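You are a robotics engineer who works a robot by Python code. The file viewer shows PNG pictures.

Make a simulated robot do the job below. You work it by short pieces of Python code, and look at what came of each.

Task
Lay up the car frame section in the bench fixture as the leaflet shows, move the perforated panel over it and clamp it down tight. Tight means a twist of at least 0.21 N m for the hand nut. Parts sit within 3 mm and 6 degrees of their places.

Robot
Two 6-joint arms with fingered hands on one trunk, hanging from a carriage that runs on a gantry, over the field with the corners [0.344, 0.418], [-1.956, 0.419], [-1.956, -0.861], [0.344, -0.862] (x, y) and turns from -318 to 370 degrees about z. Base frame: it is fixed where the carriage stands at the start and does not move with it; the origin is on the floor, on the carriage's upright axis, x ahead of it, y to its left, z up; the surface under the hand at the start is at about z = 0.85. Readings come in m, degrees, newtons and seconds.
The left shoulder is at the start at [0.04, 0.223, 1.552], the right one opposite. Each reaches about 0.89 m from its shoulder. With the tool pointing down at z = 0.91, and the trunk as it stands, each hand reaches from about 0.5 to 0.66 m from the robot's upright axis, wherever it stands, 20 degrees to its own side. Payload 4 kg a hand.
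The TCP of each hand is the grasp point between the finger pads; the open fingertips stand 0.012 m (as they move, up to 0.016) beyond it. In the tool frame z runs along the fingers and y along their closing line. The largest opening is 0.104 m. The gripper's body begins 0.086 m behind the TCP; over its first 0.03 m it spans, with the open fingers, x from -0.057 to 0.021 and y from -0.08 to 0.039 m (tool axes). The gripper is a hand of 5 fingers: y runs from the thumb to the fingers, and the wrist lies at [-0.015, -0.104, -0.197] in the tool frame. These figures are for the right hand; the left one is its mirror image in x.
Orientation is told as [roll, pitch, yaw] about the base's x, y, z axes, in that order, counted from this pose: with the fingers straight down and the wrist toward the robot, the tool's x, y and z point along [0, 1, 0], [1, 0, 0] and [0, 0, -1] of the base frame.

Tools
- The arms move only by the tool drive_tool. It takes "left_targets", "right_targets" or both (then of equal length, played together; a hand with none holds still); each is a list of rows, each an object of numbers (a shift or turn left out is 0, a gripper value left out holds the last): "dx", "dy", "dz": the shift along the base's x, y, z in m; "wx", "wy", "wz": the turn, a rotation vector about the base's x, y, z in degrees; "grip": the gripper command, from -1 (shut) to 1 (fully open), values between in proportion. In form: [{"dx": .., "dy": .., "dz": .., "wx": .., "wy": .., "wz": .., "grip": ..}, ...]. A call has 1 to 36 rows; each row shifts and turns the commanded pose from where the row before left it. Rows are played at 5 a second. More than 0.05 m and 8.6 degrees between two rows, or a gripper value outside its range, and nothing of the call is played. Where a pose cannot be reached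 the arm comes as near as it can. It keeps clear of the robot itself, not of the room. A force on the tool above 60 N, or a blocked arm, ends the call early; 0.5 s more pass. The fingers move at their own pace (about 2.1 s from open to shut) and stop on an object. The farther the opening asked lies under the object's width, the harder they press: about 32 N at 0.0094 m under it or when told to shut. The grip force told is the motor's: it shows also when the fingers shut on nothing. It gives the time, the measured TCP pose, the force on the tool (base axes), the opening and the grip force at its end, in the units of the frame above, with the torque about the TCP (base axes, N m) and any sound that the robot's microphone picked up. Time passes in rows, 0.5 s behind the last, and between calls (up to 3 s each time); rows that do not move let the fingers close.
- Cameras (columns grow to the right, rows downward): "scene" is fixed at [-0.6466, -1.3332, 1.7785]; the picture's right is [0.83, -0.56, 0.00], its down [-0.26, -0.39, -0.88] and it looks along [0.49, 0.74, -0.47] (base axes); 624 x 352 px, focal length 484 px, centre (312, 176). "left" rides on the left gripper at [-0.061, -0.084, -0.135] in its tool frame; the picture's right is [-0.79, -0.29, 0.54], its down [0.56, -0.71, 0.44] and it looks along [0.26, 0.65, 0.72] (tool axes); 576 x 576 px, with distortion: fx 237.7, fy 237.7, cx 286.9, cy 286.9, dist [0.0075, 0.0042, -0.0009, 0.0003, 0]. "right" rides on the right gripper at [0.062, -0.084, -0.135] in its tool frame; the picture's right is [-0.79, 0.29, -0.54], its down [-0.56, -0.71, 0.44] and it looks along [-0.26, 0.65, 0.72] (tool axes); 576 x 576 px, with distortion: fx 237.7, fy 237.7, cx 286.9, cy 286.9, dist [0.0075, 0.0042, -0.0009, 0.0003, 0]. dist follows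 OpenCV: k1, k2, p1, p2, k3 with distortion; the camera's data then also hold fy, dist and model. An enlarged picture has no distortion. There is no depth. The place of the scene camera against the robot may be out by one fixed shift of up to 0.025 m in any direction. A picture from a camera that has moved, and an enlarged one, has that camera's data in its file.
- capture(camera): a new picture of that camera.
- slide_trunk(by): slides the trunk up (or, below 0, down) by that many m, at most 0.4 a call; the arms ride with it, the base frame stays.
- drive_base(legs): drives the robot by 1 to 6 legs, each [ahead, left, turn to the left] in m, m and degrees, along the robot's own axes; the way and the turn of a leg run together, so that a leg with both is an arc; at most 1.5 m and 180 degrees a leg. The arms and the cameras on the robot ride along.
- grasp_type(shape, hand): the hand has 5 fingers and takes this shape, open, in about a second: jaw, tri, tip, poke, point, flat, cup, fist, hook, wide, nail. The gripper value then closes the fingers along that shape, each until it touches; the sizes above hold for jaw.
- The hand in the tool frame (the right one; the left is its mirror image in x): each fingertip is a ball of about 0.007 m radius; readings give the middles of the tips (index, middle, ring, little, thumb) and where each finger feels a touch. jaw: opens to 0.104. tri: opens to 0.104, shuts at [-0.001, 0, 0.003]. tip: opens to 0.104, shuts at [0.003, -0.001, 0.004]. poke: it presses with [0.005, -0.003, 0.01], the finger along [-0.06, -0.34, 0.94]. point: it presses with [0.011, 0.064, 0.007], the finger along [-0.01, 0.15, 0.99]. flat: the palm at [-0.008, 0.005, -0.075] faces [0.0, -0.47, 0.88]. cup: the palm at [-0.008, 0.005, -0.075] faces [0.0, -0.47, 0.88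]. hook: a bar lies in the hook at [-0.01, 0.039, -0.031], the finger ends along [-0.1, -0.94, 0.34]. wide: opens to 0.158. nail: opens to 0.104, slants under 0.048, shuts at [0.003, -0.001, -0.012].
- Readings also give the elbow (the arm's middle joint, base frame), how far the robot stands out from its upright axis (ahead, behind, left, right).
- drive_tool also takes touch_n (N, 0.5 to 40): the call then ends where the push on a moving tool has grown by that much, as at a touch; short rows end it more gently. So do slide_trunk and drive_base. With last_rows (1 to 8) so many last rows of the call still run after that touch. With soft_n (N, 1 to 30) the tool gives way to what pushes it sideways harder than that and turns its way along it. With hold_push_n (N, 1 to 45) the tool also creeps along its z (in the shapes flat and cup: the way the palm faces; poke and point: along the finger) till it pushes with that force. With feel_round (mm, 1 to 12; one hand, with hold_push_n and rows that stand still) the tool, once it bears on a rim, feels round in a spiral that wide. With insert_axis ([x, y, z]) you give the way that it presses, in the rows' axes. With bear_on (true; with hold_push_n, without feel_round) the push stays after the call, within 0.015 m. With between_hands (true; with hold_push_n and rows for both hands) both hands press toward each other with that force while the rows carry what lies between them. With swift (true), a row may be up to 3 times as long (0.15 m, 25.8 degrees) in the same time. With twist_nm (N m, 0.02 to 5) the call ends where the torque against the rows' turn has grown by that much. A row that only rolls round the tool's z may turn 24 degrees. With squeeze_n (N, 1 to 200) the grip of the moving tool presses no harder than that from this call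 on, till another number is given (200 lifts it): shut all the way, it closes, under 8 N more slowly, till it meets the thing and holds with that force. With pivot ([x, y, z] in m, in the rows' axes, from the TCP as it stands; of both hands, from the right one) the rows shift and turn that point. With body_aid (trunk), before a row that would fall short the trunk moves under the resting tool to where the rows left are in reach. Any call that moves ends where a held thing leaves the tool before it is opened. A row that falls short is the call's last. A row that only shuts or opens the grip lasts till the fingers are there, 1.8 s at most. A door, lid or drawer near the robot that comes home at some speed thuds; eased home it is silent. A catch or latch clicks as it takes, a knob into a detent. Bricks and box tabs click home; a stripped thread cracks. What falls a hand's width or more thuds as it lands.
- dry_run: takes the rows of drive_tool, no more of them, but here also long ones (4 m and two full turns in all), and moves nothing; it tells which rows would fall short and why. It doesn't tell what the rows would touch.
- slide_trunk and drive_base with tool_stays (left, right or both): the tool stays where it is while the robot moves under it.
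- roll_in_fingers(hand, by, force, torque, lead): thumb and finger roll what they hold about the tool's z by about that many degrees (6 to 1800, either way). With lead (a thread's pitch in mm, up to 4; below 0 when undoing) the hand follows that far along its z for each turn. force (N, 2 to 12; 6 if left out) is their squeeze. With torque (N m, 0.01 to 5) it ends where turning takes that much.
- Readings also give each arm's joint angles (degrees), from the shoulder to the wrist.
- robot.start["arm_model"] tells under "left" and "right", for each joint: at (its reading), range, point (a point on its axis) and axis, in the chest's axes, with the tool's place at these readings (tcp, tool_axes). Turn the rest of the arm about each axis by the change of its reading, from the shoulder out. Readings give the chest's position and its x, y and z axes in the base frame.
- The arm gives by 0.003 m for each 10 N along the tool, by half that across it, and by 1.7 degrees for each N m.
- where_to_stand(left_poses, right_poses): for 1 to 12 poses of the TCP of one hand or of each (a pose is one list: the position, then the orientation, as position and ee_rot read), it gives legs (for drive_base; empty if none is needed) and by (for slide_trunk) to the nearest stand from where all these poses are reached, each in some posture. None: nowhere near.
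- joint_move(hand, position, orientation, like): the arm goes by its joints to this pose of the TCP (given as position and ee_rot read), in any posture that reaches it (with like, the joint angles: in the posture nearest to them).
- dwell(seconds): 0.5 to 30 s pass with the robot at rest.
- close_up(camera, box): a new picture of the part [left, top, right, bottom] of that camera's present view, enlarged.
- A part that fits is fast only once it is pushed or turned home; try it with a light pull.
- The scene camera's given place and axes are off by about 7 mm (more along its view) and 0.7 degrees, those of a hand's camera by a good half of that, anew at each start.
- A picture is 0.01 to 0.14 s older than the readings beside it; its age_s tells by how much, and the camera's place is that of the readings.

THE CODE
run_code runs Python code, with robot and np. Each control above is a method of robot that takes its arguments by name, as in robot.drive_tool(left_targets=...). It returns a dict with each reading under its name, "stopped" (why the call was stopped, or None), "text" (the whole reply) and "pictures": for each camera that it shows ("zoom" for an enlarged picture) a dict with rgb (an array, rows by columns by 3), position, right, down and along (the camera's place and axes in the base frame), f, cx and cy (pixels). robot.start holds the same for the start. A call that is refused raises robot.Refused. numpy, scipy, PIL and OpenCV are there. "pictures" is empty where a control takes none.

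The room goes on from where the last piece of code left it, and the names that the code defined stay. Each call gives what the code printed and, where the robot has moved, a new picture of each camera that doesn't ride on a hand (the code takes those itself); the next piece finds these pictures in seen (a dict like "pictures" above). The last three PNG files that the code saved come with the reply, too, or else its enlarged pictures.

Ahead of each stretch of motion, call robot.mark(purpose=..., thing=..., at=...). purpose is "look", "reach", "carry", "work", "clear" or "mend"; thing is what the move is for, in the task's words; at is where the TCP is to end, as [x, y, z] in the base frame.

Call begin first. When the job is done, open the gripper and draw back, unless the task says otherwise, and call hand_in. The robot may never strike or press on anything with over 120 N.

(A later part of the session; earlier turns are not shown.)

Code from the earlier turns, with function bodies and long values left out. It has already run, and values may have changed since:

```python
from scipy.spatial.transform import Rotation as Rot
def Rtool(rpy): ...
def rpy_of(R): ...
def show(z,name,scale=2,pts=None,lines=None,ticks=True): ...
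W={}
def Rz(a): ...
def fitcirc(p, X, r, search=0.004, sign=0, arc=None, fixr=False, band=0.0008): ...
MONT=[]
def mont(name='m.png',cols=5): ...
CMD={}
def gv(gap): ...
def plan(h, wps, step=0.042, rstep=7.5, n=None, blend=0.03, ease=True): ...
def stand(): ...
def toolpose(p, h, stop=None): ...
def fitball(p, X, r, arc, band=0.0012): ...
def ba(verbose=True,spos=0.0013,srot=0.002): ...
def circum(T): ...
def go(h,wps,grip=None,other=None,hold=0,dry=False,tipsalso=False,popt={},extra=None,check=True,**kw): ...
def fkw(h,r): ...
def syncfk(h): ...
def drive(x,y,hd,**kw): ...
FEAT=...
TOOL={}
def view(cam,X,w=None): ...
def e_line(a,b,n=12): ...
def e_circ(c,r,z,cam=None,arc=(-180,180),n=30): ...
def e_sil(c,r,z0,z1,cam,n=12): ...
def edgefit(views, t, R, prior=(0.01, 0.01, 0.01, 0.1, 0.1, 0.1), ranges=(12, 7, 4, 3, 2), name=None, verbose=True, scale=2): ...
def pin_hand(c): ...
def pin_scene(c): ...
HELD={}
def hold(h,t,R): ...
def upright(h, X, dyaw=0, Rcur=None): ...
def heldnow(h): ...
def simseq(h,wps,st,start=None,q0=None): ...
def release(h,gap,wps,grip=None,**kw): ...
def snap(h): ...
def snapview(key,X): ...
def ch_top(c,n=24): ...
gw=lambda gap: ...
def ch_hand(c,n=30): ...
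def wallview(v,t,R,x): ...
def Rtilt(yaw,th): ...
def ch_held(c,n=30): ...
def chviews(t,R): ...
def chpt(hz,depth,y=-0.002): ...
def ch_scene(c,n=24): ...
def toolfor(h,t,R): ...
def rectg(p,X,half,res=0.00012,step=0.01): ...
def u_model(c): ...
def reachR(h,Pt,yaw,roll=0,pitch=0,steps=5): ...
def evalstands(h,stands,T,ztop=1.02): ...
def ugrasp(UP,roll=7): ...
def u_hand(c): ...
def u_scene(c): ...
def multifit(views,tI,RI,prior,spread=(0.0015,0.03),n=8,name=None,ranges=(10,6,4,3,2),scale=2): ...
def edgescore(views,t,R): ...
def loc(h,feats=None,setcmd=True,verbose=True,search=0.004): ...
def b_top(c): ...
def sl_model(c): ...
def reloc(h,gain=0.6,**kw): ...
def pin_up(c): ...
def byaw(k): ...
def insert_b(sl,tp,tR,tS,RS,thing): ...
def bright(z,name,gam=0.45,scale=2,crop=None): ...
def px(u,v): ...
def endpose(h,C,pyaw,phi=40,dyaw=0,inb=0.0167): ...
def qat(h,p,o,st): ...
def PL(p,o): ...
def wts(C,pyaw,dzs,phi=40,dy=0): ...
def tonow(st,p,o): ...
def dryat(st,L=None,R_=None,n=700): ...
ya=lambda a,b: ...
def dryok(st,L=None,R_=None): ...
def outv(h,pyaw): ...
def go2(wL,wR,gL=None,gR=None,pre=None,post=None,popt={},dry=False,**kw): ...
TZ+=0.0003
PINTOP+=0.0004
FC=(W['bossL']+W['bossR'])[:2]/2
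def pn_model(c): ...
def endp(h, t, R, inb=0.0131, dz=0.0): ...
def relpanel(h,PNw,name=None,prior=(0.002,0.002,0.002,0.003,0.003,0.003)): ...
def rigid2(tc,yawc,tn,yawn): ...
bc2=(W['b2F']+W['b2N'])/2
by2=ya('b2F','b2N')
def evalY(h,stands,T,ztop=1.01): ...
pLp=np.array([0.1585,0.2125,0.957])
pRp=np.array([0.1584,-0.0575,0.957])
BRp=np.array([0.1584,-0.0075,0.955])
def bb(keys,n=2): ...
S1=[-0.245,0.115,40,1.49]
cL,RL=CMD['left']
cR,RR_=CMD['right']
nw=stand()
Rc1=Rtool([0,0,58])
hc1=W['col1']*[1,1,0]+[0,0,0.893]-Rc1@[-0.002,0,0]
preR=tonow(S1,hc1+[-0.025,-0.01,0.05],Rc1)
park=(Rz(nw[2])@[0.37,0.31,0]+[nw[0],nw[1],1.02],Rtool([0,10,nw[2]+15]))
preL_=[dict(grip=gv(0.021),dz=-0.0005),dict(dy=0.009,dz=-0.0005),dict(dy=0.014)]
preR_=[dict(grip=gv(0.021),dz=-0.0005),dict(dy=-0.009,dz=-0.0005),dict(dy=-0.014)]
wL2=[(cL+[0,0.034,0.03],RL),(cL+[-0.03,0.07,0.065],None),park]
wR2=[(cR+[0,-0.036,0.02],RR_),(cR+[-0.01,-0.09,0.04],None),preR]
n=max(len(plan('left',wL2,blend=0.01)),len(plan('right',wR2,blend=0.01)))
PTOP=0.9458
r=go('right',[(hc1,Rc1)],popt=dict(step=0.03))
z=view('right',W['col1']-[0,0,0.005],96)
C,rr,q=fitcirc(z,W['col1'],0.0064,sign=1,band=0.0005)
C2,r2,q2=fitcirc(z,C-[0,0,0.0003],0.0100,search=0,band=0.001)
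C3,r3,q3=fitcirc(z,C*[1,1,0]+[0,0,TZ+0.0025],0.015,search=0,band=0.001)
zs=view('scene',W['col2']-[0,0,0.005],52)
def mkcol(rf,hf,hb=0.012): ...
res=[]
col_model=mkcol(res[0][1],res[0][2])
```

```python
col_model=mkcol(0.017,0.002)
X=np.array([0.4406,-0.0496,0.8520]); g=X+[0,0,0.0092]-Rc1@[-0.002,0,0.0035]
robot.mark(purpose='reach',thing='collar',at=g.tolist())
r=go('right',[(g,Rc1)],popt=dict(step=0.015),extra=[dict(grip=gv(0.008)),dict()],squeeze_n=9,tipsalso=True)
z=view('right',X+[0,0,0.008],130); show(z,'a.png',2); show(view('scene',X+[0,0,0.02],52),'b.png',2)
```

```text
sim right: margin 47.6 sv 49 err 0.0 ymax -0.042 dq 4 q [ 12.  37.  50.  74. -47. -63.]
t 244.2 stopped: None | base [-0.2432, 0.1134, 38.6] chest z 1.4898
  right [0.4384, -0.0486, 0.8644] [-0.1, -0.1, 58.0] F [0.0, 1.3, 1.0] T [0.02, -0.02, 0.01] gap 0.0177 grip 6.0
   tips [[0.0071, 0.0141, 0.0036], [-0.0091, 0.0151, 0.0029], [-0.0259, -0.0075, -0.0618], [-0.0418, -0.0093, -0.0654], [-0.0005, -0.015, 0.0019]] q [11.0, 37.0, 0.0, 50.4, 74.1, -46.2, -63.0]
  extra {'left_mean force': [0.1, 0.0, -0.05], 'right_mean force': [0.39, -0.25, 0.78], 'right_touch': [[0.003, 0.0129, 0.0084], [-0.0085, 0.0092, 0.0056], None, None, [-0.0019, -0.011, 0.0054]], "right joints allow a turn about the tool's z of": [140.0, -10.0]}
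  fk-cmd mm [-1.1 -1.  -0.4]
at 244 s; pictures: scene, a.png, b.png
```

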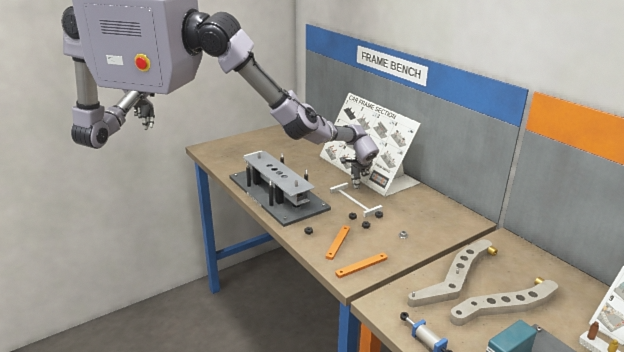

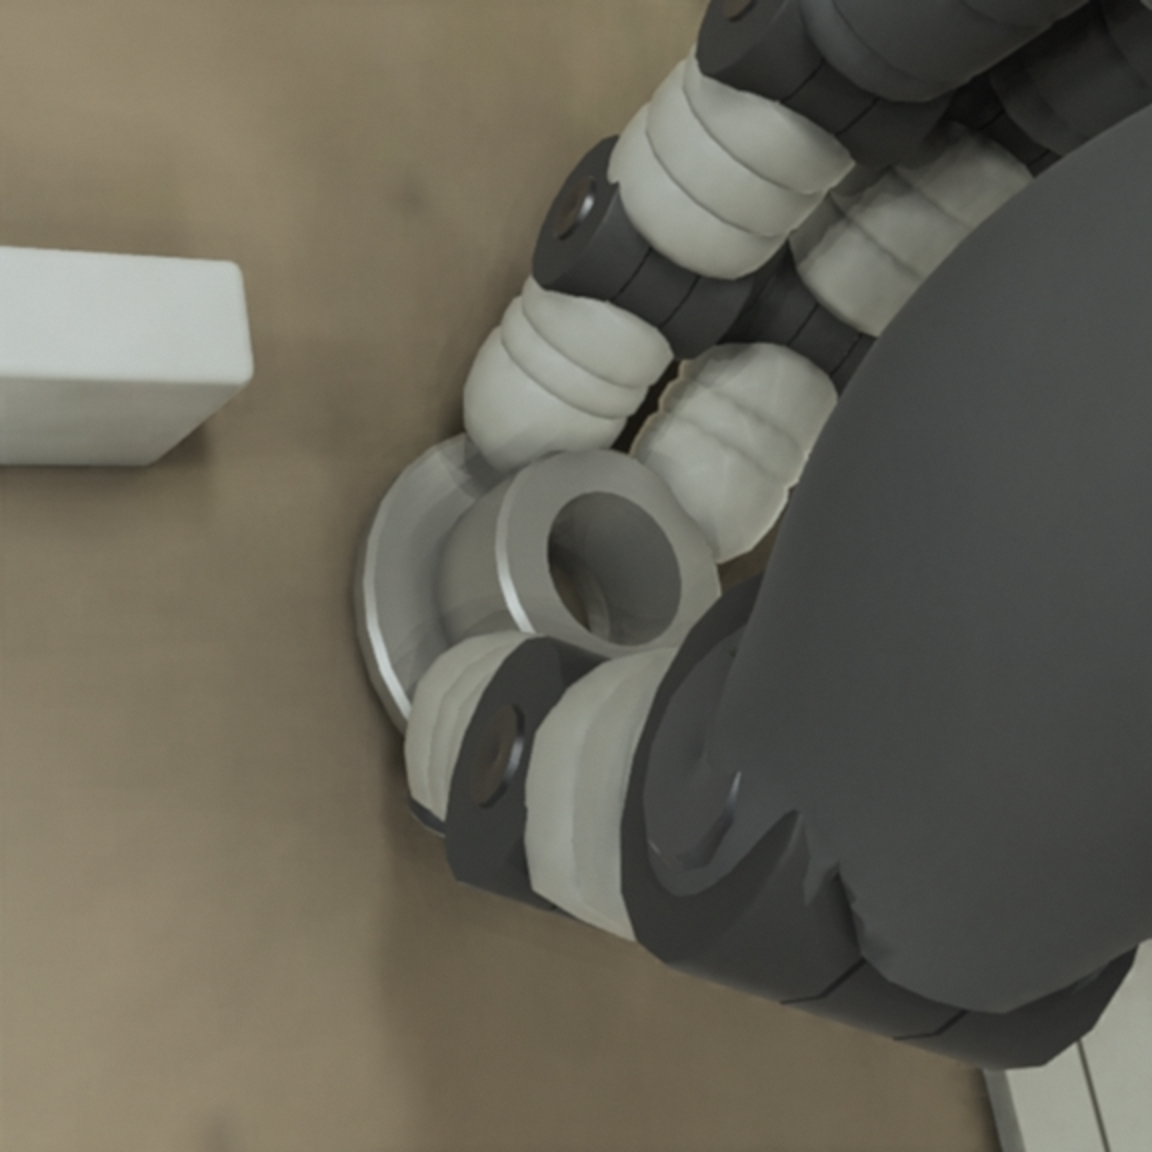

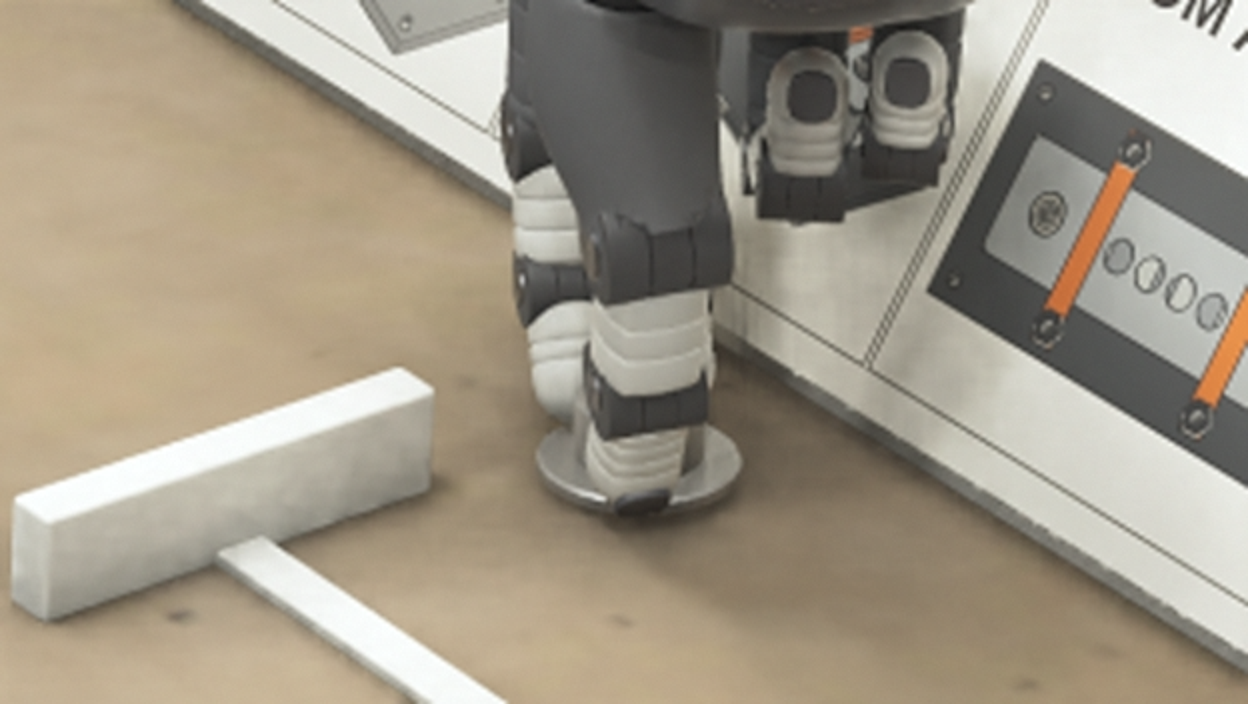

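```python
robot.mark(purpose='carry',thing='collar',at=pLp.tolist())
c=CMD['right'][0]
r=go('right',[(c+[-0.002,0,0.02],None)],popt=dict(step=0.008),tipsalso=True)
z=view('right',X+[0,0,0.028],130)
t,R=multifit([(z,col_model)],X+[-0.002,0,0.02],np.eye(3),prior=(0.002,0.002,0.002,0.05,0.05,1e-4),name='a.png'); print(R[:,2])
tp,tR=toolpose(robot.capture(camera='right')['pictures']['right'],'right'); TOOL['right']=(tp,tR); hold('right',t,R)
```

```text
sim right: margin 48.1 sv 52 err 0.0 ymax -0.041 dq 3 q [  7.  39.  58.  72. -47. -56.]
t 245.3 stopped: None | base [-0.2432, 0.1134, 38.6] chest z 1.4898
  right [0.4368, -0.0497, 0.8828] [-0.1, 0.0, 58.0] F [-0.2, -0.3, -1.0] T [-0.01, -0.01, -0.03] gap 0.0173 grip 5.9
   tips [[0.0073, 0.013, 0.0036], [-0.0103, 0.0146, 0.004], [-0.027, -0.005, -0.0658], [-0.0422, -0.0071, -0.0697], [-0.0005, -0.015, 0.0019]] q [6.5, 38.9, 0.0, 59.0, 72.3, -46.6, -55.8]
  extra {'right_touch': [[0.004, 0.0087, 0.0046], [-0.0084, 0.0097, 0.004], None, None, [-0.0029, -0.0105, 0.0039]], "right joints allow a turn about the tool's z of": [150.0, -20.0]}
  fk-cmd mm [-1.5 -0.  -0.7]
scores [401.3, 400.7, 399.3, 380.0, 374.6, 367.6, 250.7, 209.9]
fit t [ 0.4397 -0.0506  0.8709] rpy [-1.5   0.68 -0.01] inl ['49/92'] sd [0.16 0.08 0.2 ] [0.24 0.27 0.01]
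[0.0119 0.0262 0.9996]
held [-0.004   0.0014  0.0132] axis in tool [ 0.0018  0.0289 -0.9996]
at 245 s; pictures: scene, a.png
```

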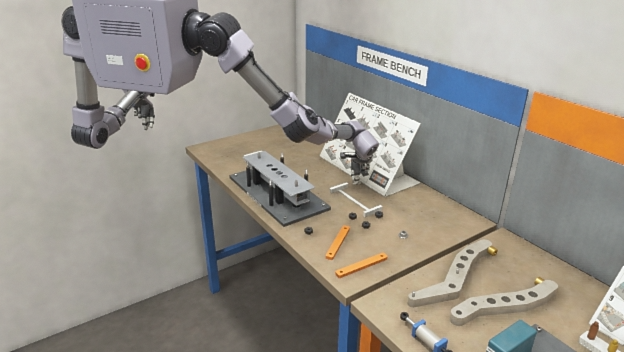

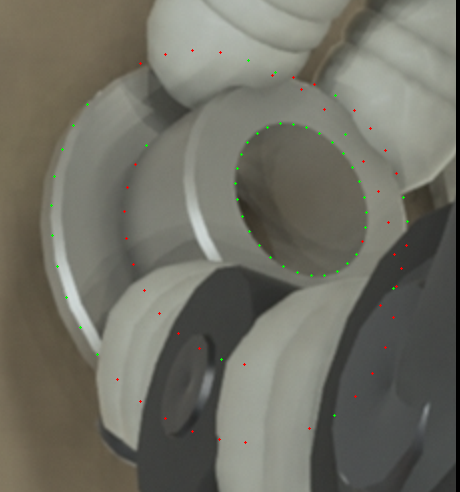

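```python
HELD['right']=(np.array([-0.003,0.0008,0.0128]),HELD['right'][1])
Rp=Rtool([0,0,105]); hv=np.array([*W['bossL'][:2],PINTOP+0.007])-Rp@HELD['right'][0]; c=CMD['right'][0]
wps=[(c+[-0.01,0.005,0.05],Rc1),([0.32,0.06,1.005],None),([hv[0]+0.015,hv[1]-0.012,1.012],Rp),(hv,Rp)]
r=go('right',wps,popt=dict(blend=0.025))
MONT.clear(); tp,tR=loc('right',setcmd=False); mont()
t0,R0s=heldnow('right'); print(t0)
z=view('right',t0+[0,0,0.002],110); zs=view('scene',t0,52)
tS,RS=multifit([(z,col_model),(zs,col_model)],t0,R0s,prior=(0.002,0.002,0.001,0.05,0.05,1e-4),name='a.png',n=12); print(RS[:,2])
show(z,'b.png',2,pts=[[*W['bossL'][:2],PINTOP],[*W['bossL'][:2],PTOP]])
```

```text
sim right: margin 11.5 sv 70 err 0.0 ymax 0.197 dq 13 q [ -6.   1. 116.  34. -92. -59.]
t 248.1 stopped: None | base [-0.2432, 0.1134, 38.6] chest z 1.4898
  right [0.1563, 0.2091, 0.9891] [-0.3, 0.1, 105.1] F [0.7, 0.5, -0.4] T [0.01, 0.02, 0.02] gap 0.0161 grip 6.4
  extra {'right_touch': [[0.0036, 0.0081, 0.0041], [-0.0089, 0.0093, 0.0026], None, None, [-0.0015, -0.0107, 0.0028]], "right joints allow a turn about the tool's z of": [30.0, -40.0]}
  fk-cmd mm [-2.  -2.  -0.9]
loc right [('scNL', 0.5), ('stNL', 0.3)] 
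  corr [-1.6 -1.7  0.8] [ 0.02 -0.01 -0.04] tool [0.1543 0.207  0.9908] [ -0.17   0.08 105.06] -cmd [-1.5 -3.9 -0.1] [-0.17  0.08  0.06]
[0.157  0.2085 0.978 ]
scores [681.1, 680.8, 675.2, 674.6, 642.2, 642.0, 640.4, 602.4, 596.1, 573.4, 572.8, 503.7]
fit t [0.1583 0.2081 0.9782] rpy [-4.12  0.23 46.95] inl ['34/92', '51/92'] sd [0.05 0.07 0.06] [0.23 0.23 0.01]
[-0.0497  0.052   0.9974]
at 248 s; pictures: scene, m.png, a.png, b.png
```

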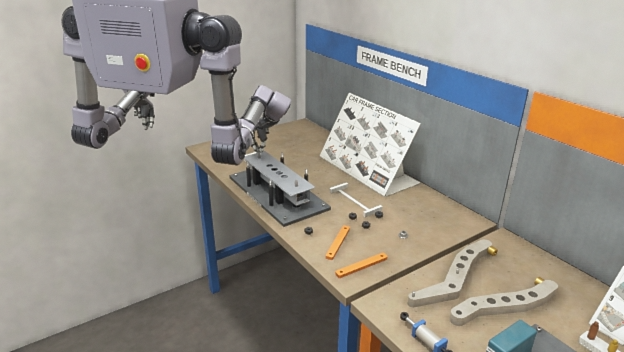

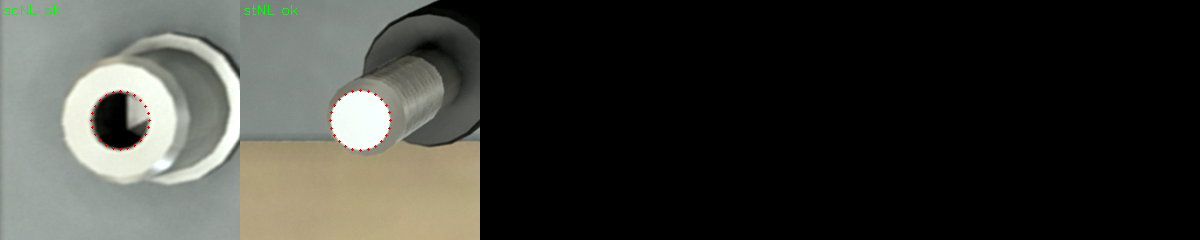

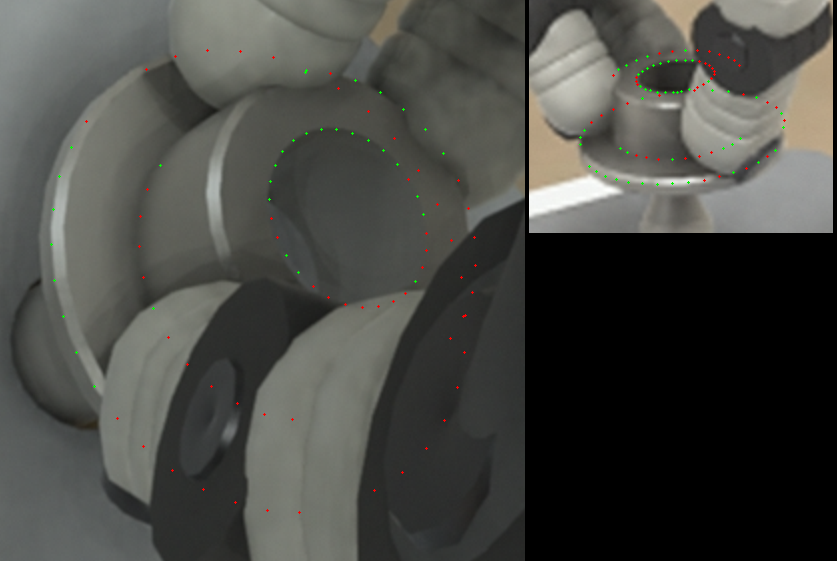

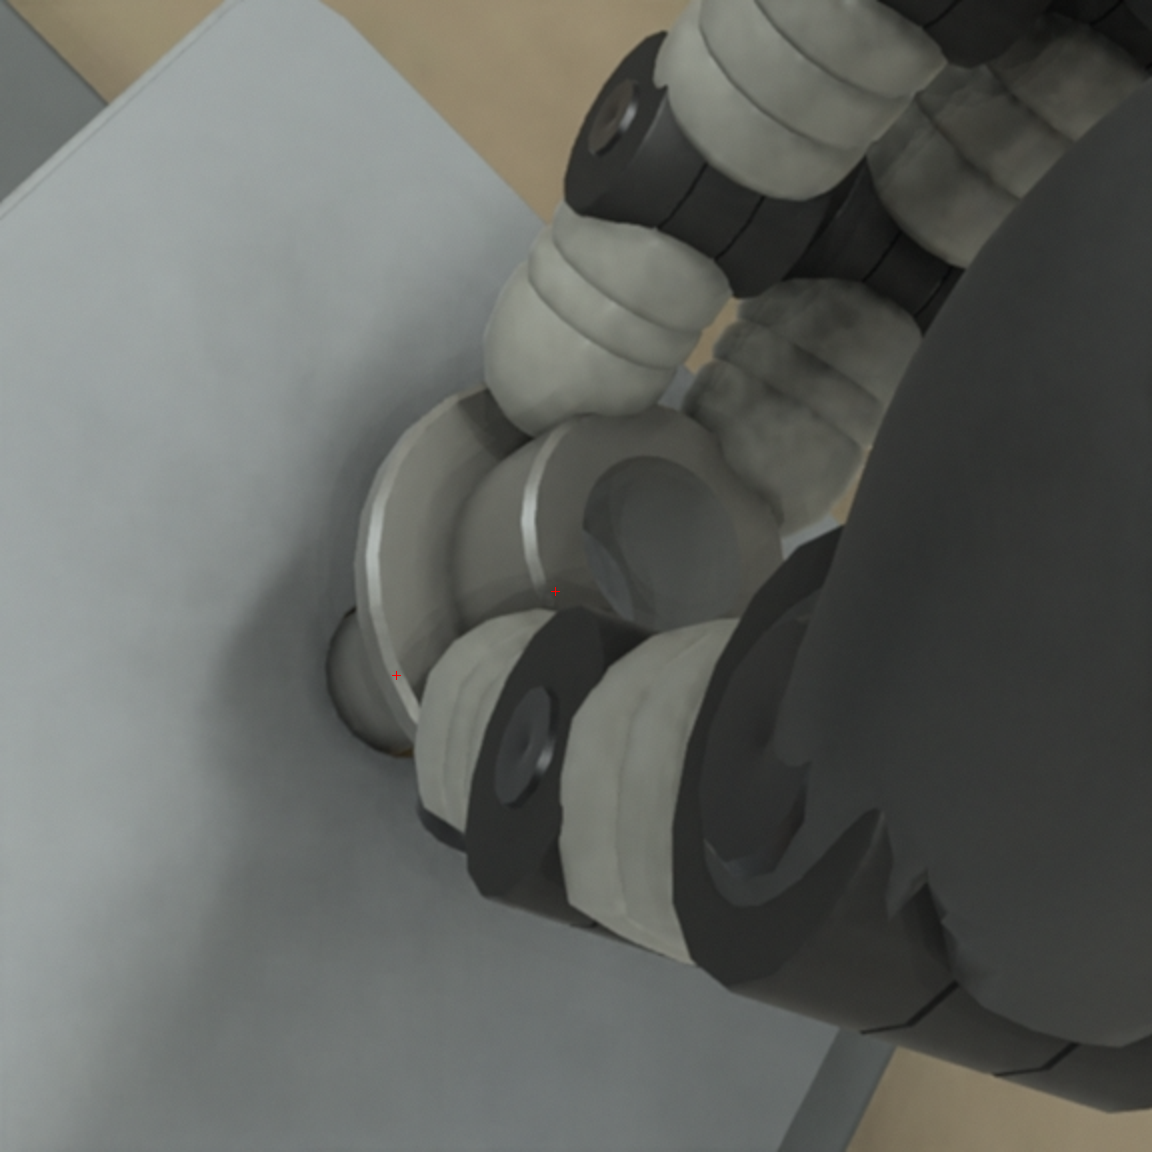

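```python
def put_collar(boss,tp,tR,tS,RS,thing,dd=(0,0,0),gain=0.7):
    dd=np.array(dd); CMD['right']=[tp+dd,tR.copy()]; TOOL['right']=(tp,tR)
    a=RS[:,2]; ax=np.cross([0,0,1],a); Rs_=Rot.from_rotvec(ax*gain).as_matrix()
    hold('right',tS,Rs_)
    p1,R1=upright('right',[*W[boss][:2],PINTOP+0.003]); p2,_=upright('right',[*W[boss][:2],PTOP-0.002]); print(p1,p2,rpy_of(R1))
    robot.mark(purpose='carry',thing=thing,at=p2.tolist())
    r=go('right',[(p1,R1),(p2,R1)],popt=dict(step=0.004,blend=0.001,rstep=2),touch_n=5,tipsalso=True)
    X=np.array([*W[boss][:2],PTOP]); z=view('right',X+[0,0,0.008],130); zs=view('scene',X+[0,0,0.008],52); show(z,'a.png',1); show(zs,'b.png',1)
    return r
r=put_collar('bossL',tp,tR,tS,RS,'collar',dd=(0,0.0006,0))
```

```text
held [-0.0041  0.      0.0126] axis in tool [ 0.0211  0.0428 -0.9989]
[0.155  0.2109 0.9867] [0.155  0.2109 0.9564] [  1.2103  -2.4532 105.0319]
sim right: margin 12.6 sv 106 err 0.0 ymax 0.192 dq 3 q [ -7.   3. 110.  39. -86. -62.]
t 250.9 stopped: stopped in row 11 (right hand): the force on the tool changed by as much as was asked; the commanded pose now lies on the row's line, as far along as the tool got | base [-0.2432, 0.1134, 38.6] chest z 1.4897
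  right [0.1555, 0.2131, 0.9601] [1.3, -2.3, 105.0] F [-0.3, -0.8, 1.4] T [-0.06, -0.02, 0.02] gap 0.0161 grip 8.2
   tips [[0.0073, 0.0132, 0.0047], [-0.0102, 0.0143, 0.0029], [-0.0279, -0.0039, -0.0657], [-0.0422, -0.0071, -0.0697], [0.0004, -0.0147, 0.0033]] q [-6.4, 2.4, 0.0, 110.0, 38.2, -86.8, -61.6]
  extra {'right_touch': [[0.0036, 0.009, 0.0047], [-0.0094, 0.0087, 0.0033], None, None, [-0.0037, -0.0122, 0.0042]], "right joints allow a turn about the tool's z of": [40.0, -50.0], 'stopped in row 11 (right hand)': "the force on the tool changed by as much as was asked; the commanded pose now lies on the row's line, as far along as the tool got"}
at 251 s; pictures: scene, a.png, b.png
```

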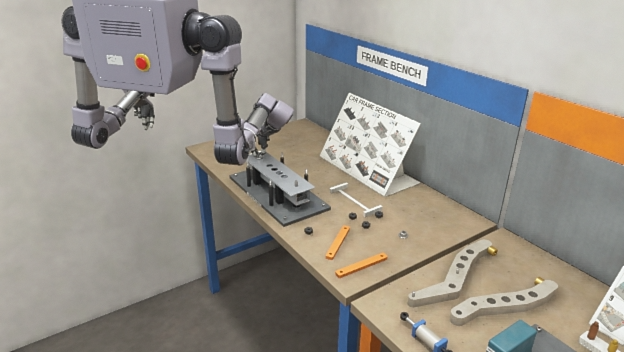

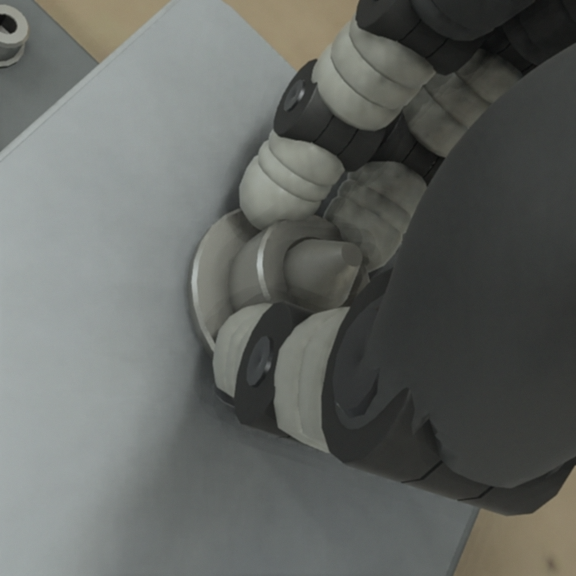

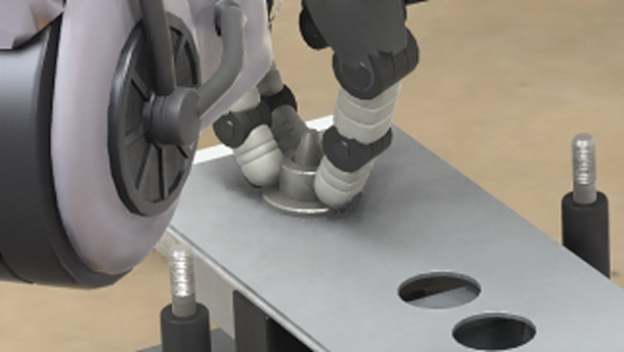

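```python
def ikq(h,p,R,st):
    o=rpy_of(R); Rb=Rz(st[2]); Pt=Rb.T@(np.array(p)-[st[0],st[1],st[3]])
    return reachR(h,Pt[None],np.array([o[2]-st[2]]),o[0],o[1],steps=10)[0][0]
for S2 in ([-0.28,0.04,20,1.49],[-0.30,0.04,20,1.49],[-0.29,0.06,18,1.49],[-0.31,0.02,22,1.49]):
    out=[]
    for yc in (-30,-15):
        Rc2=Rtool([0,0,yc]); g=W['col2']; q=ikq('right',g,Rc2,S2)
        s_,q,ps=simseq('right',[(g+[0,0,0.06],Rc2),([0.25,-0.2,1.0],None),([*pRp[:2],1.005],Rtool([0,0,60])),(pRp,None)],S2,(g,Rc2),q); out.append(s_)
    Rb2=Rtool([0,0,by2-90])
    s_,q,ps=simseq('right',[(pRp+[0,0,0.04],ps[1]),([0.15,-0.2,1.0],Rtool([0,0,10])),(bc2+[0,0,0.05],Rb2),(bc2,Rb2)],S2,ps,q); out.append(s_); q1=q
    s_,q,ps=simseq('right',[(bc2+[0,0,0.06],Rb2),([0.16,-0.25,1.02],Rtool([0,0,10])),([*BRp[:2],1.02],Rtool([0,0,90])),(BRp,None)],S2,ps,q); out.append(s_)
    print(S2,out,q1.round(0),q.round(0))
```

```text
[-0.28, 0.04, 20, 1.49] ['m 20 sv 78 e  0 y-0.05 dq 14', 'm 20 sv 66 e  0 y-0.05 dq 14', 'm 19 sv 89 e  0 y-0.05 dq 10', 'm 16 sv 51 e  0 y-0.02 dq 13'] [-14.  29.  74.  -5. -77. 118.] [ -2.   5. 105.  39. -88. -65.]
[-0.3, 0.04, 20, 1.49] ['m 21 sv 60 e  0 y-0.05 dq 17', 'm 21 sv 53 e  0 y-0.05 dq 16', 'm 22 sv 94 e  0 y-0.05 dq 10', 'm 17 sv 59 e  0 y-0.02 dq 12'] [-10.  29.  71.  -5. -76. 117.] [  1.   6. 102.  40. -88. -66.]
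[-0.29, 0.06, 18, 1.49] ['m 22 sv 56 e  0 y-0.05 dq 18', 'm 22 sv 48 e  0 y-0.05 dq 17', 'm 22 sv 91 e  0 y-0.05 dq 10', 'm 17 sv 54 e  0 y-0.02 dq 13'] [ -9.  29.  69.  -5. -74. 115.] [  0.   6. 103.  41. -89. -67.]
[-0.31, 0.02, 22, 1.49] ['m 20 sv 63 e  0 y-0.05 dq 16', 'm 20 sv 57 e  0 y-0.05 dq 16', 'm 21 sv 96 e  0 y-0.06 dq 10', 'm 16 sv 64 e  0 y-0.02 dq 12'] [-10.  28.  72.  -5. -78. 118.] [  2.   5. 101.  39. -87. -64.]
at 251 s; pictures: none, as the robot has not moved
```

```python
S2=[-0.295,0.03,21,1.49]
c,Rc=CMD['right']
wps=[(c+[0,0,0.04],Rc),(c+[0.04,-0.04,0.05],None),([0.35,-0.02,0.995],Rtool([0,0,25]))]
Rc2=Rtool([0,0,-28]); hc2=W['col2']*[1,1,0]+[0,0,0.893]-Rc2@[-0.003,0,0]
print(simseq('right',wps,stand())[0])
robot.mark(purpose='reach',thing='second collar',at=hc2.tolist())
r=release('right',0.034,wps,popt=dict(blend=0.018))
r=drive(*S2[:3])
zs=view('scene',[*W['bossL'][:2],PTOP],60); show(zs,'b.png',1)
r=go('right',[(hc2+[0,0,0.025],Rc2),(hc2,Rc2)],popt=dict(blend=0.02))
FEAT.pop('col2',None)
tp,tR=reloc('right')
z=view('right',W['col2']-[0,0,0.005],96)
C,rr,q=fitcirc(z,W['col2'],0.0065,sign=1,band=0.0005); print(C,rr,q,W['col2'])
CF=edgefit([(z,col_model)],C*[1,1,0]+[0,0,0.852],np.eye(3),prior=(0.002,0.002,0.001,1e-4,1e-4,1e-4),ranges=(6,3,2),name='a.png')
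```

```text
m 13 sv 92 e  0 y0.19 dq  9
sim right: margin 13.4 sv 92 err 0.0 ymax 0.192 dq 9 q [-24.  43. 108.  18. -48.  36.]
t 255.2 stopped: None | base [-0.2432, 0.1134, 38.6] chest z 1.4898
  right [0.3513, -0.02, 0.993] [0.2, -0.5, 25.1] F [-1.1, 0.8, 0.1] T [0.03, -0.01, 0.0] gap 0.034 grip 0.1
  extra {"right joints allow a turn about the tool's z of": [110.0, -130.0]}
t 256.9 stopped: None | base [-0.2977, 0.0301, 21.1] chest z 1.4896
  left [-0.0635, 0.453, 1.0201] [0.1, 9.9, 36.0] F [0.5, -0.1, 0.6] T [-0.02, -0.02, 0.01] gap 0.0217 grip 0.1
  right [0.2298, -0.2779, 0.9934] [-0.1, -0.5, 7.5] F [1.5, 1.1, -0.1] T [0.0, 0.01, 0.0] gap 0.034 grip 0.1
sim right: margin 39.7 sv 73 err 0.0 ymax -0.196 dq 15 q [ 15.  29.  46.   3. -37.  46.]
t 259.3 stopped: None | base [-0.2979, 0.0298, 21.0] chest z 1.4896
  right [0.3652, -0.3894, 0.8926] [-0.1, -0.1, -27.9] F [-0.1, -0.2, 0.3] T [0.0, 0.02, 0.05] gap 0.034 grip 0.0
  extra {"right joints allow a turn about the tool's z of": [40.0, -40.0]}
  fk-cmd mm [ 0.7 -0.6  1.6]
loc right [('b2F', 0.0)] 
  corr [-0.9 -0.1  0.6] [-0.01  0.03 -0.02] tool [ 0.3644 -0.3898  0.8949] [  0.03  -0.01 -27.9 ] -cmd [-0.8  0.4  1.9] [ 0.03 -0.01  0.1 ]
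[ 0.3637 -0.3928  0.8642] 0.00651633130532792 0.01765209865434341 [ 0.3638 -0.3929  0.8642]
fit t [ 0.3637 -0.3928  0.8523] rpy [-0. -0. -0.] inl ['56/92'] sd [0.05 0.09 0.17] [0.01 0.01 0.01]
at 259 s; pictures: scene, b.png, a.png
```

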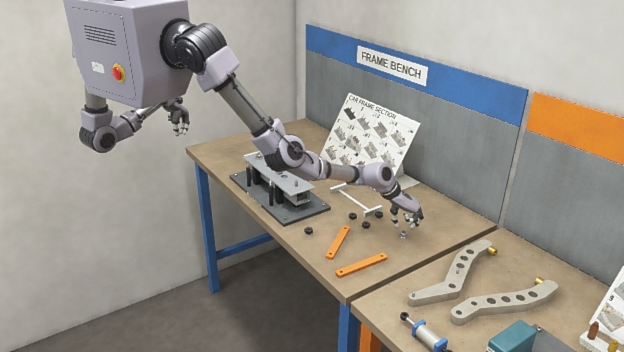

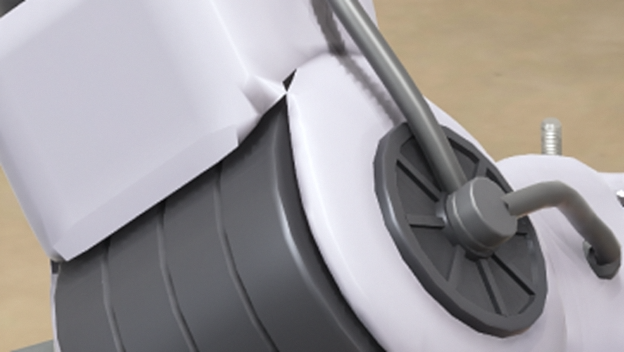

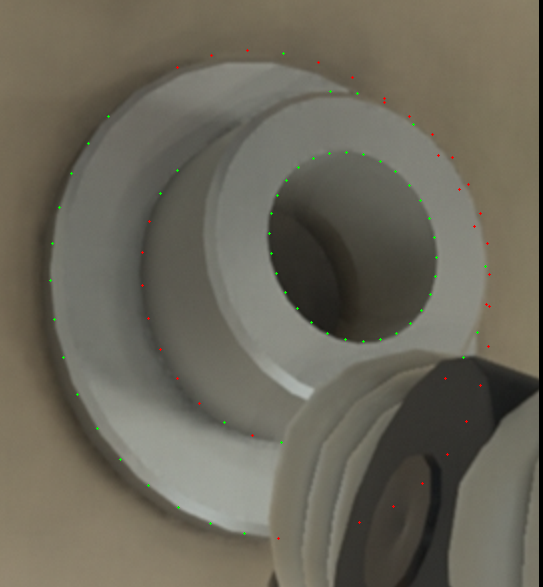

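```python
def mkcol(rf,hf,hb,rb=0.011):
    def f(c): return [e_circ((0,0),.0065,hb,None,n=30),e_circ((0,0),rb-0.0003,hb-0.0001,c,(100,260),14),e_circ((0,0),rb,hf,c,(-70,70),12),e_circ((0,0),rf-0.0003,hf-0.0001,c,(80,280),20),e_circ((0,0),rf-0.0002,0.0002,c,(-70,70),16)]
    return f
res=[]
for rf in (0.0155,0.016,0.0165,0.017):
    for hf in (0.002,0.0025,0.003):
        for hb in (0.012,0.0125,0.013,0.014):
            f=mkcol(rf,hf,hb); t,R=edgefit([(z,f)],C-[0,0,hb],np.eye(3),prior=(0.0003,0.0003,0.0003,1e-4,1e-4,1e-4),ranges=(3,2),verbose=False); res.append((round(edgescore([(z,f)],t,R)),rf,hf,hb,t))
res.sort(key=lambda a:-a[0]); print(res[:4]); col_model=mkcol(*res[0][1:4]); CHB=res[0][3]
edgefit([(z,col_model)],res[0][4],np.eye(3),prior=(0.0003,0.0003,0.0003,1e-4,1e-4,1e-4),ranges=(3,2),name='a.png')
X=np.array([0.3637,-0.3928,0.8520]); g=X+[0,0,0.0092]-Rc2@[-0.003,0,0.0035]
robot.mark(purpose='reach',thing='second collar',at=g.tolist())
r=go('right',[(g,Rc2)],popt=dict(step=0.015),extra=[dict(grip=gv(0.008)),dict()],tipsalso=True)
z=view('right',X+[0,0,0.008],130); show(z,'b.png',1)
```

```text
[(496, 0.0165, 0.0025, 0.013, array([ 0.3636, -0.3928,  0.8513])), (489, 0.017, 0.003, 0.012, array([ 0.3636, -0.3927,  0.8524])), (487, 0.0165, 0.002, 0.013, array([ 0.3636, -0.3927,  0.8515])), (482, 0.017, 0.002, 0.012, array([ 0.3636, -0.3927,  0.8525]))]
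fit t [ 0.3636 -0.3927  0.8514] rpy [ 0.  0. -0.] inl ['55/92'] sd [0.04 0.08 0.15] [0.01 0.01 0.01]
sim right: margin 30.0 sv 46 err 0.0 ymax -0.175 dq 6 q [ 21.  27.  32.  -0. -28.  45.]
t 261.6 stopped: None | base [-0.2979, 0.0298, 21.0] chest z 1.4896
  right [0.3647, -0.3892, 0.8634] [-0.1, -0.2, -27.8] F [1.0, 0.4, 0.7] T [-0.03, -0.05, 0.01] gap 0.0171 grip 6.1
   tips [[0.0068, 0.0133, 0.0031], [-0.0099, 0.0143, 0.0041], [-0.0262, -0.0067, -0.0596], [-0.0414, -0.0098, -0.0645], [-0.0006, -0.0152, 0.003]] q [21.8, 26.9, 0.0, 31.2, -0.5, -27.0, 44.9]
  extra {'left_mean force': [0.17, -0.23, -0.04], 'right_mean force': [0.2, 0.53, 0.99], 'right_touch': [[0.0026, 0.0078, 0.003], [-0.0092, 0.01, 0.0064], None, None, [-0.0011, -0.0102, 0.003]], "right joints allow a turn about the tool's z of": [20.0, -10.0]}
  fk-cmd mm [ 0.7  0.1 -0.9]
at 262 s; pictures: scene, a.png, b.png
```

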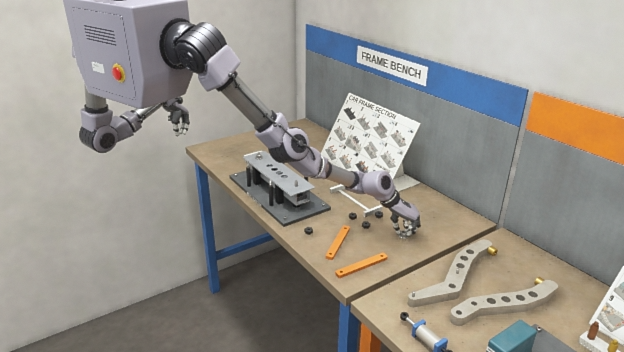

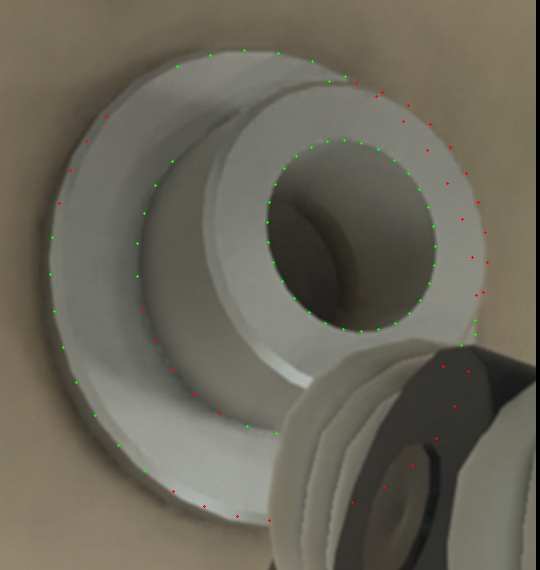

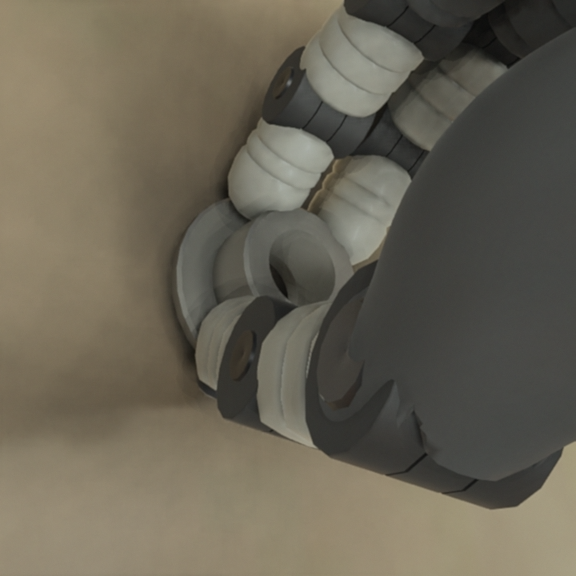

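```python
HELD['right']=(np.array([-0.0035,0.0005,0.0132]),Rc2.T)
Rp=Rtool([0,0,60]); hv=np.array([*W['bossR'][:2],PINTOP+0.007])-Rp@HELD['right'][0]; c=CMD['right'][0]
wps=[(c+[0,0,0.05],Rc2),([0.25,-0.2,1.0],None),([hv[0]+0.01,hv[1]-0.015,1.01],Rp),(hv,Rp)]
robot.mark(purpose='carry',thing='second collar',at=hv.tolist())
r=go('right',wps,popt=dict(blend=0.025))
MONT.clear(); tp,tR=loc('right',setcmd=False); MONT.clear()
t0,R0s=heldnow('right'); print(t0)
z=view('right',t0+[0,0,0.002],110); zs=view('scene',t0,52)
tS,RS=multifit([(z,col_model)],t0,R0s,prior=(0.002,0.002,0.0005,0.05,0.05,1e-4),name='a.png',n=12); print(RS[:,2])
show(z,'b.png',1,pts=[[*W['bossR'][:2],PINTOP],[*W['bossR'][:2],PTOP]]); show(zs,'c.png',1)
```

```text
sim right: margin 20.9 sv 69 err 0.0 ymax -0.054 dq 15 q [-11.  10. 118.  31. -75. -34.]
t 265.1 stopped: None | base [-0.2979, 0.0298, 21.0] chest z 1.4896
  right [0.157, -0.0538, 0.99] [0.0, -0.1, 59.8] F [-0.3, 0.2, -0.1] T [0.02, -0.01, 0.0] gap 0.014 grip 5.9
  extra {'right_touch': [[0.0036, 0.0063, 0.0037], [-0.0078, 0.0088, 0.0031], None, None, [-0.0018, -0.0096, 0.0028]], "right joints allow a turn about the tool's z of": [40.0, -70.0]}
  fk-cmd mm [ 1.8  2.  -0.3]
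loc right [('scNL', 0.1), ('scNR', 0.1), ('stNL', 0.1), ('stFL', 0.2), ('stNR', 0.1), ('nut2', 0.2), ('nut4', 0.2)] 
  corr [-1.7  0.1  1.3] [-0.05 -0.04 -0.11] tool [ 0.1551 -0.0542  0.9919] [-0.    0.07 59.81] -cmd [-0.   2.   0.7] [-0.    0.07 -0.19]
[ 0.1584 -0.0556  0.9787]
scores [303.1, 298.5, 298.3, 281.7, 280.7, 280.2, 277.7, 248.6, 235.0, 214.4, 213.6, 186.1]
fit t [ 0.1587 -0.0565  0.9777] rpy [ 3.05  1.78 87.76] inl ['41/92'] sd [0.17 0.11 0.24] [0.3  0.19 0.01]
[0.0544 0.029  0.9981]
at 265 s; pictures: scene, a.png, b.png, c.png
```

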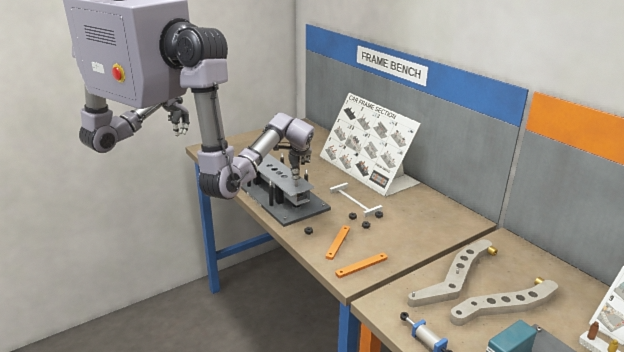

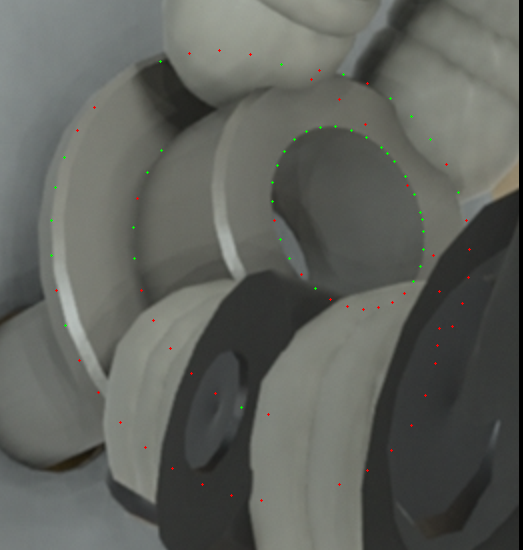

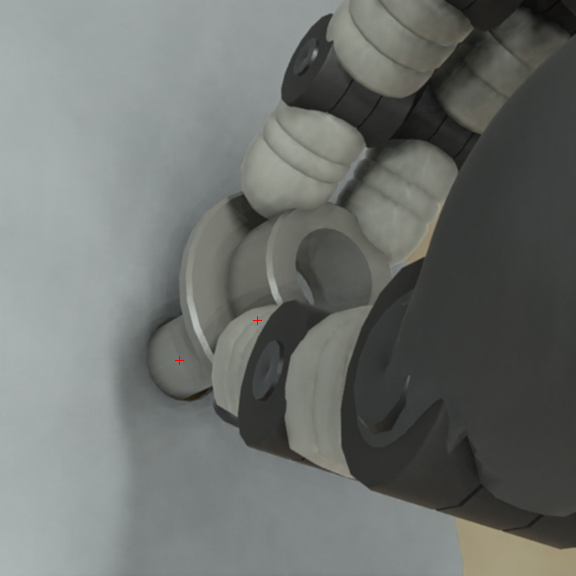

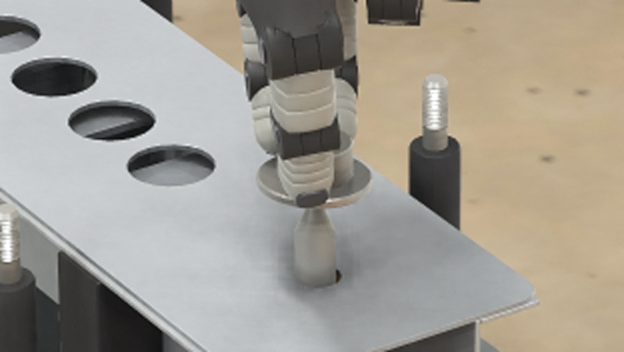

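```python
r=put_collar('bossR',tp,tR,tS+[0,0.0003,0.0003],RS,'second collar',dd=(0,-0.0003,0),gain=0.5)
```

```text
held [-0.0041  0.0001  0.0139] axis in tool [-0.0163  0.025  -0.9996]
[ 0.1544 -0.0558  0.9879] [ 0.1544 -0.0558  0.9576] [-0.9354 -1.4315 59.826 ]
sim right: margin 19.9 sv 107 err 0.0 ymax -0.054 dq 2 q [-12.   9. 113.  31. -68. -38.]
t 267.7 stopped: stopped in row 10 (right hand): the force on the tool changed by as much as was asked; the commanded pose now lies on the row's line, as far along as the tool got | base [-0.2979, 0.0298, 21.0] chest z 1.4895
  right [0.1556, -0.056, 0.9603] [-0.9, -1.6, 59.8] F [-0.2, 0.4, 1.8] T [0.01, -0.01, 0.01] gap 0.0146 grip 7.7
   tips [[0.0071, 0.0115, 0.0024], [-0.0099, 0.0143, 0.0041], [-0.0266, -0.0039, -0.0655], [-0.0428, -0.0069, -0.0711], [-0.0004, -0.015, 0.0032]] q [-12.2, 9.4, 0.0, 112.9, 31.5, -68.3, -37.7]
  extra {'right_touch': [[0.0023, 0.0068, 0.0034], [-0.0086, 0.0084, 0.0047], None, None, [-0.0007, -0.0105, 0.0026]], "right joints allow a turn about the tool's z of": [50.0, -80.0], 'stopped in row 10 (right hand)': "the force on the tool changed by as much as was asked; the commanded pose now lies on the row's line, as far along as the tool got"}
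at 268 s; pictures: scene, a.png, b.png
```

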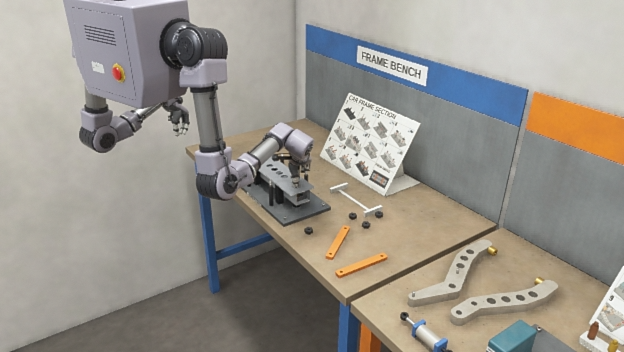

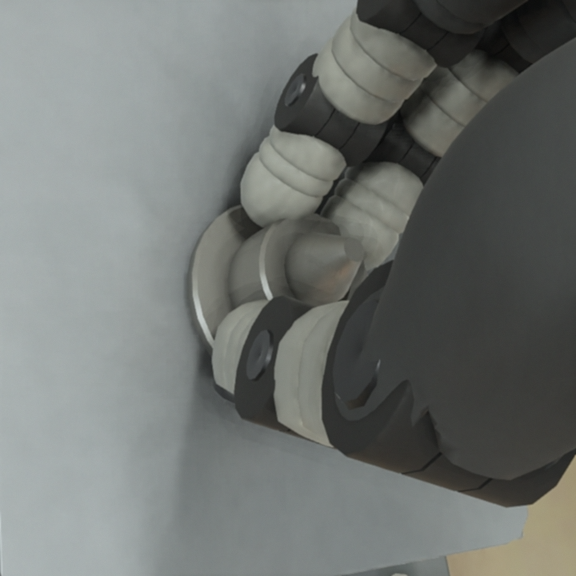

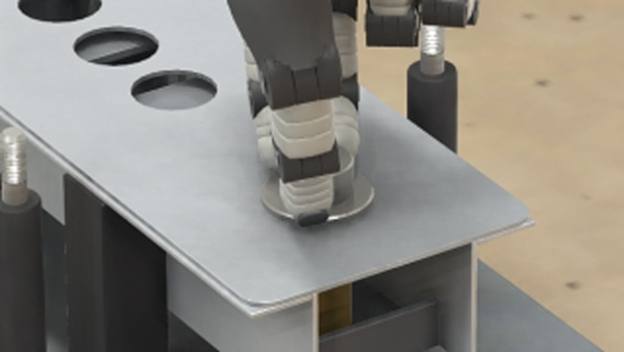

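```python
c,Rc=CMD['right']
Rb2=Rtool([0,-2,by2-90]); hb2=bc2*[1,1,0]+[0,0,0.888]-Rb2@[-0.001,0,0]
wps=[(c+[0,0,0.04],Rc),([0.155,-0.20,0.99],Rtool([0,0,5])),(hb2+[0,0,0.03],Rb2),(hb2,Rb2)]
print(simseq('right',wps,stand())[0]); n=len(plan('right',wps,blend=0.018))
robot.mark(purpose='reach',thing='clamp bar',at=hb2.tolist())
r=release('right',0.033,wps,grip=[None]*4+[gv(0.039)]*(n-4),popt=dict(blend=0.018))
MONT.clear(); tp,tR=loc('right',setcmd=False,feats=['b2F','b2N','b1N','b1F','col2']if False else None); mont()
z=view('right',bc2,230); show(z,'a.png',2)
zs=view('scene',[0.159,0.06,0.95]); show(zs,'b.png',2)
```

```text
m 21 sv101 e  0 y-0.06 dq  9
sim right: margin 21.0 sv 101 err 0.0 ymax -0.057 dq 9 q [-13.  30.  78.  -5. -83. 118.]
t 274.2 stopped: None | base [-0.2979, 0.0298, 21.0] chest z 1.4896
  right [0.1473, -0.441, 0.8879] [0.1, -1.8, -93.3] F [-0.9, 0.1, 0.2] T [0.02, -0.05, -0.03] gap 0.0367 grip 0.2
  extra {"right joints allow a turn about the tool's z of": [80.0, -90.0]}
loc right [('b1N', 0.1), ('b2F', 0.1)] 
  corr [0.2 1.4 0.7] [ 0.03  0.01 -0.01] tool [ 0.1471 -0.4415  0.8887] [  0.17  -1.68 -93.2 ] -cmd [0.  0.5 0.7] [0.17 0.32 0.35]
at 274 s; pictures: scene, m.png, a.png, b.png
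```

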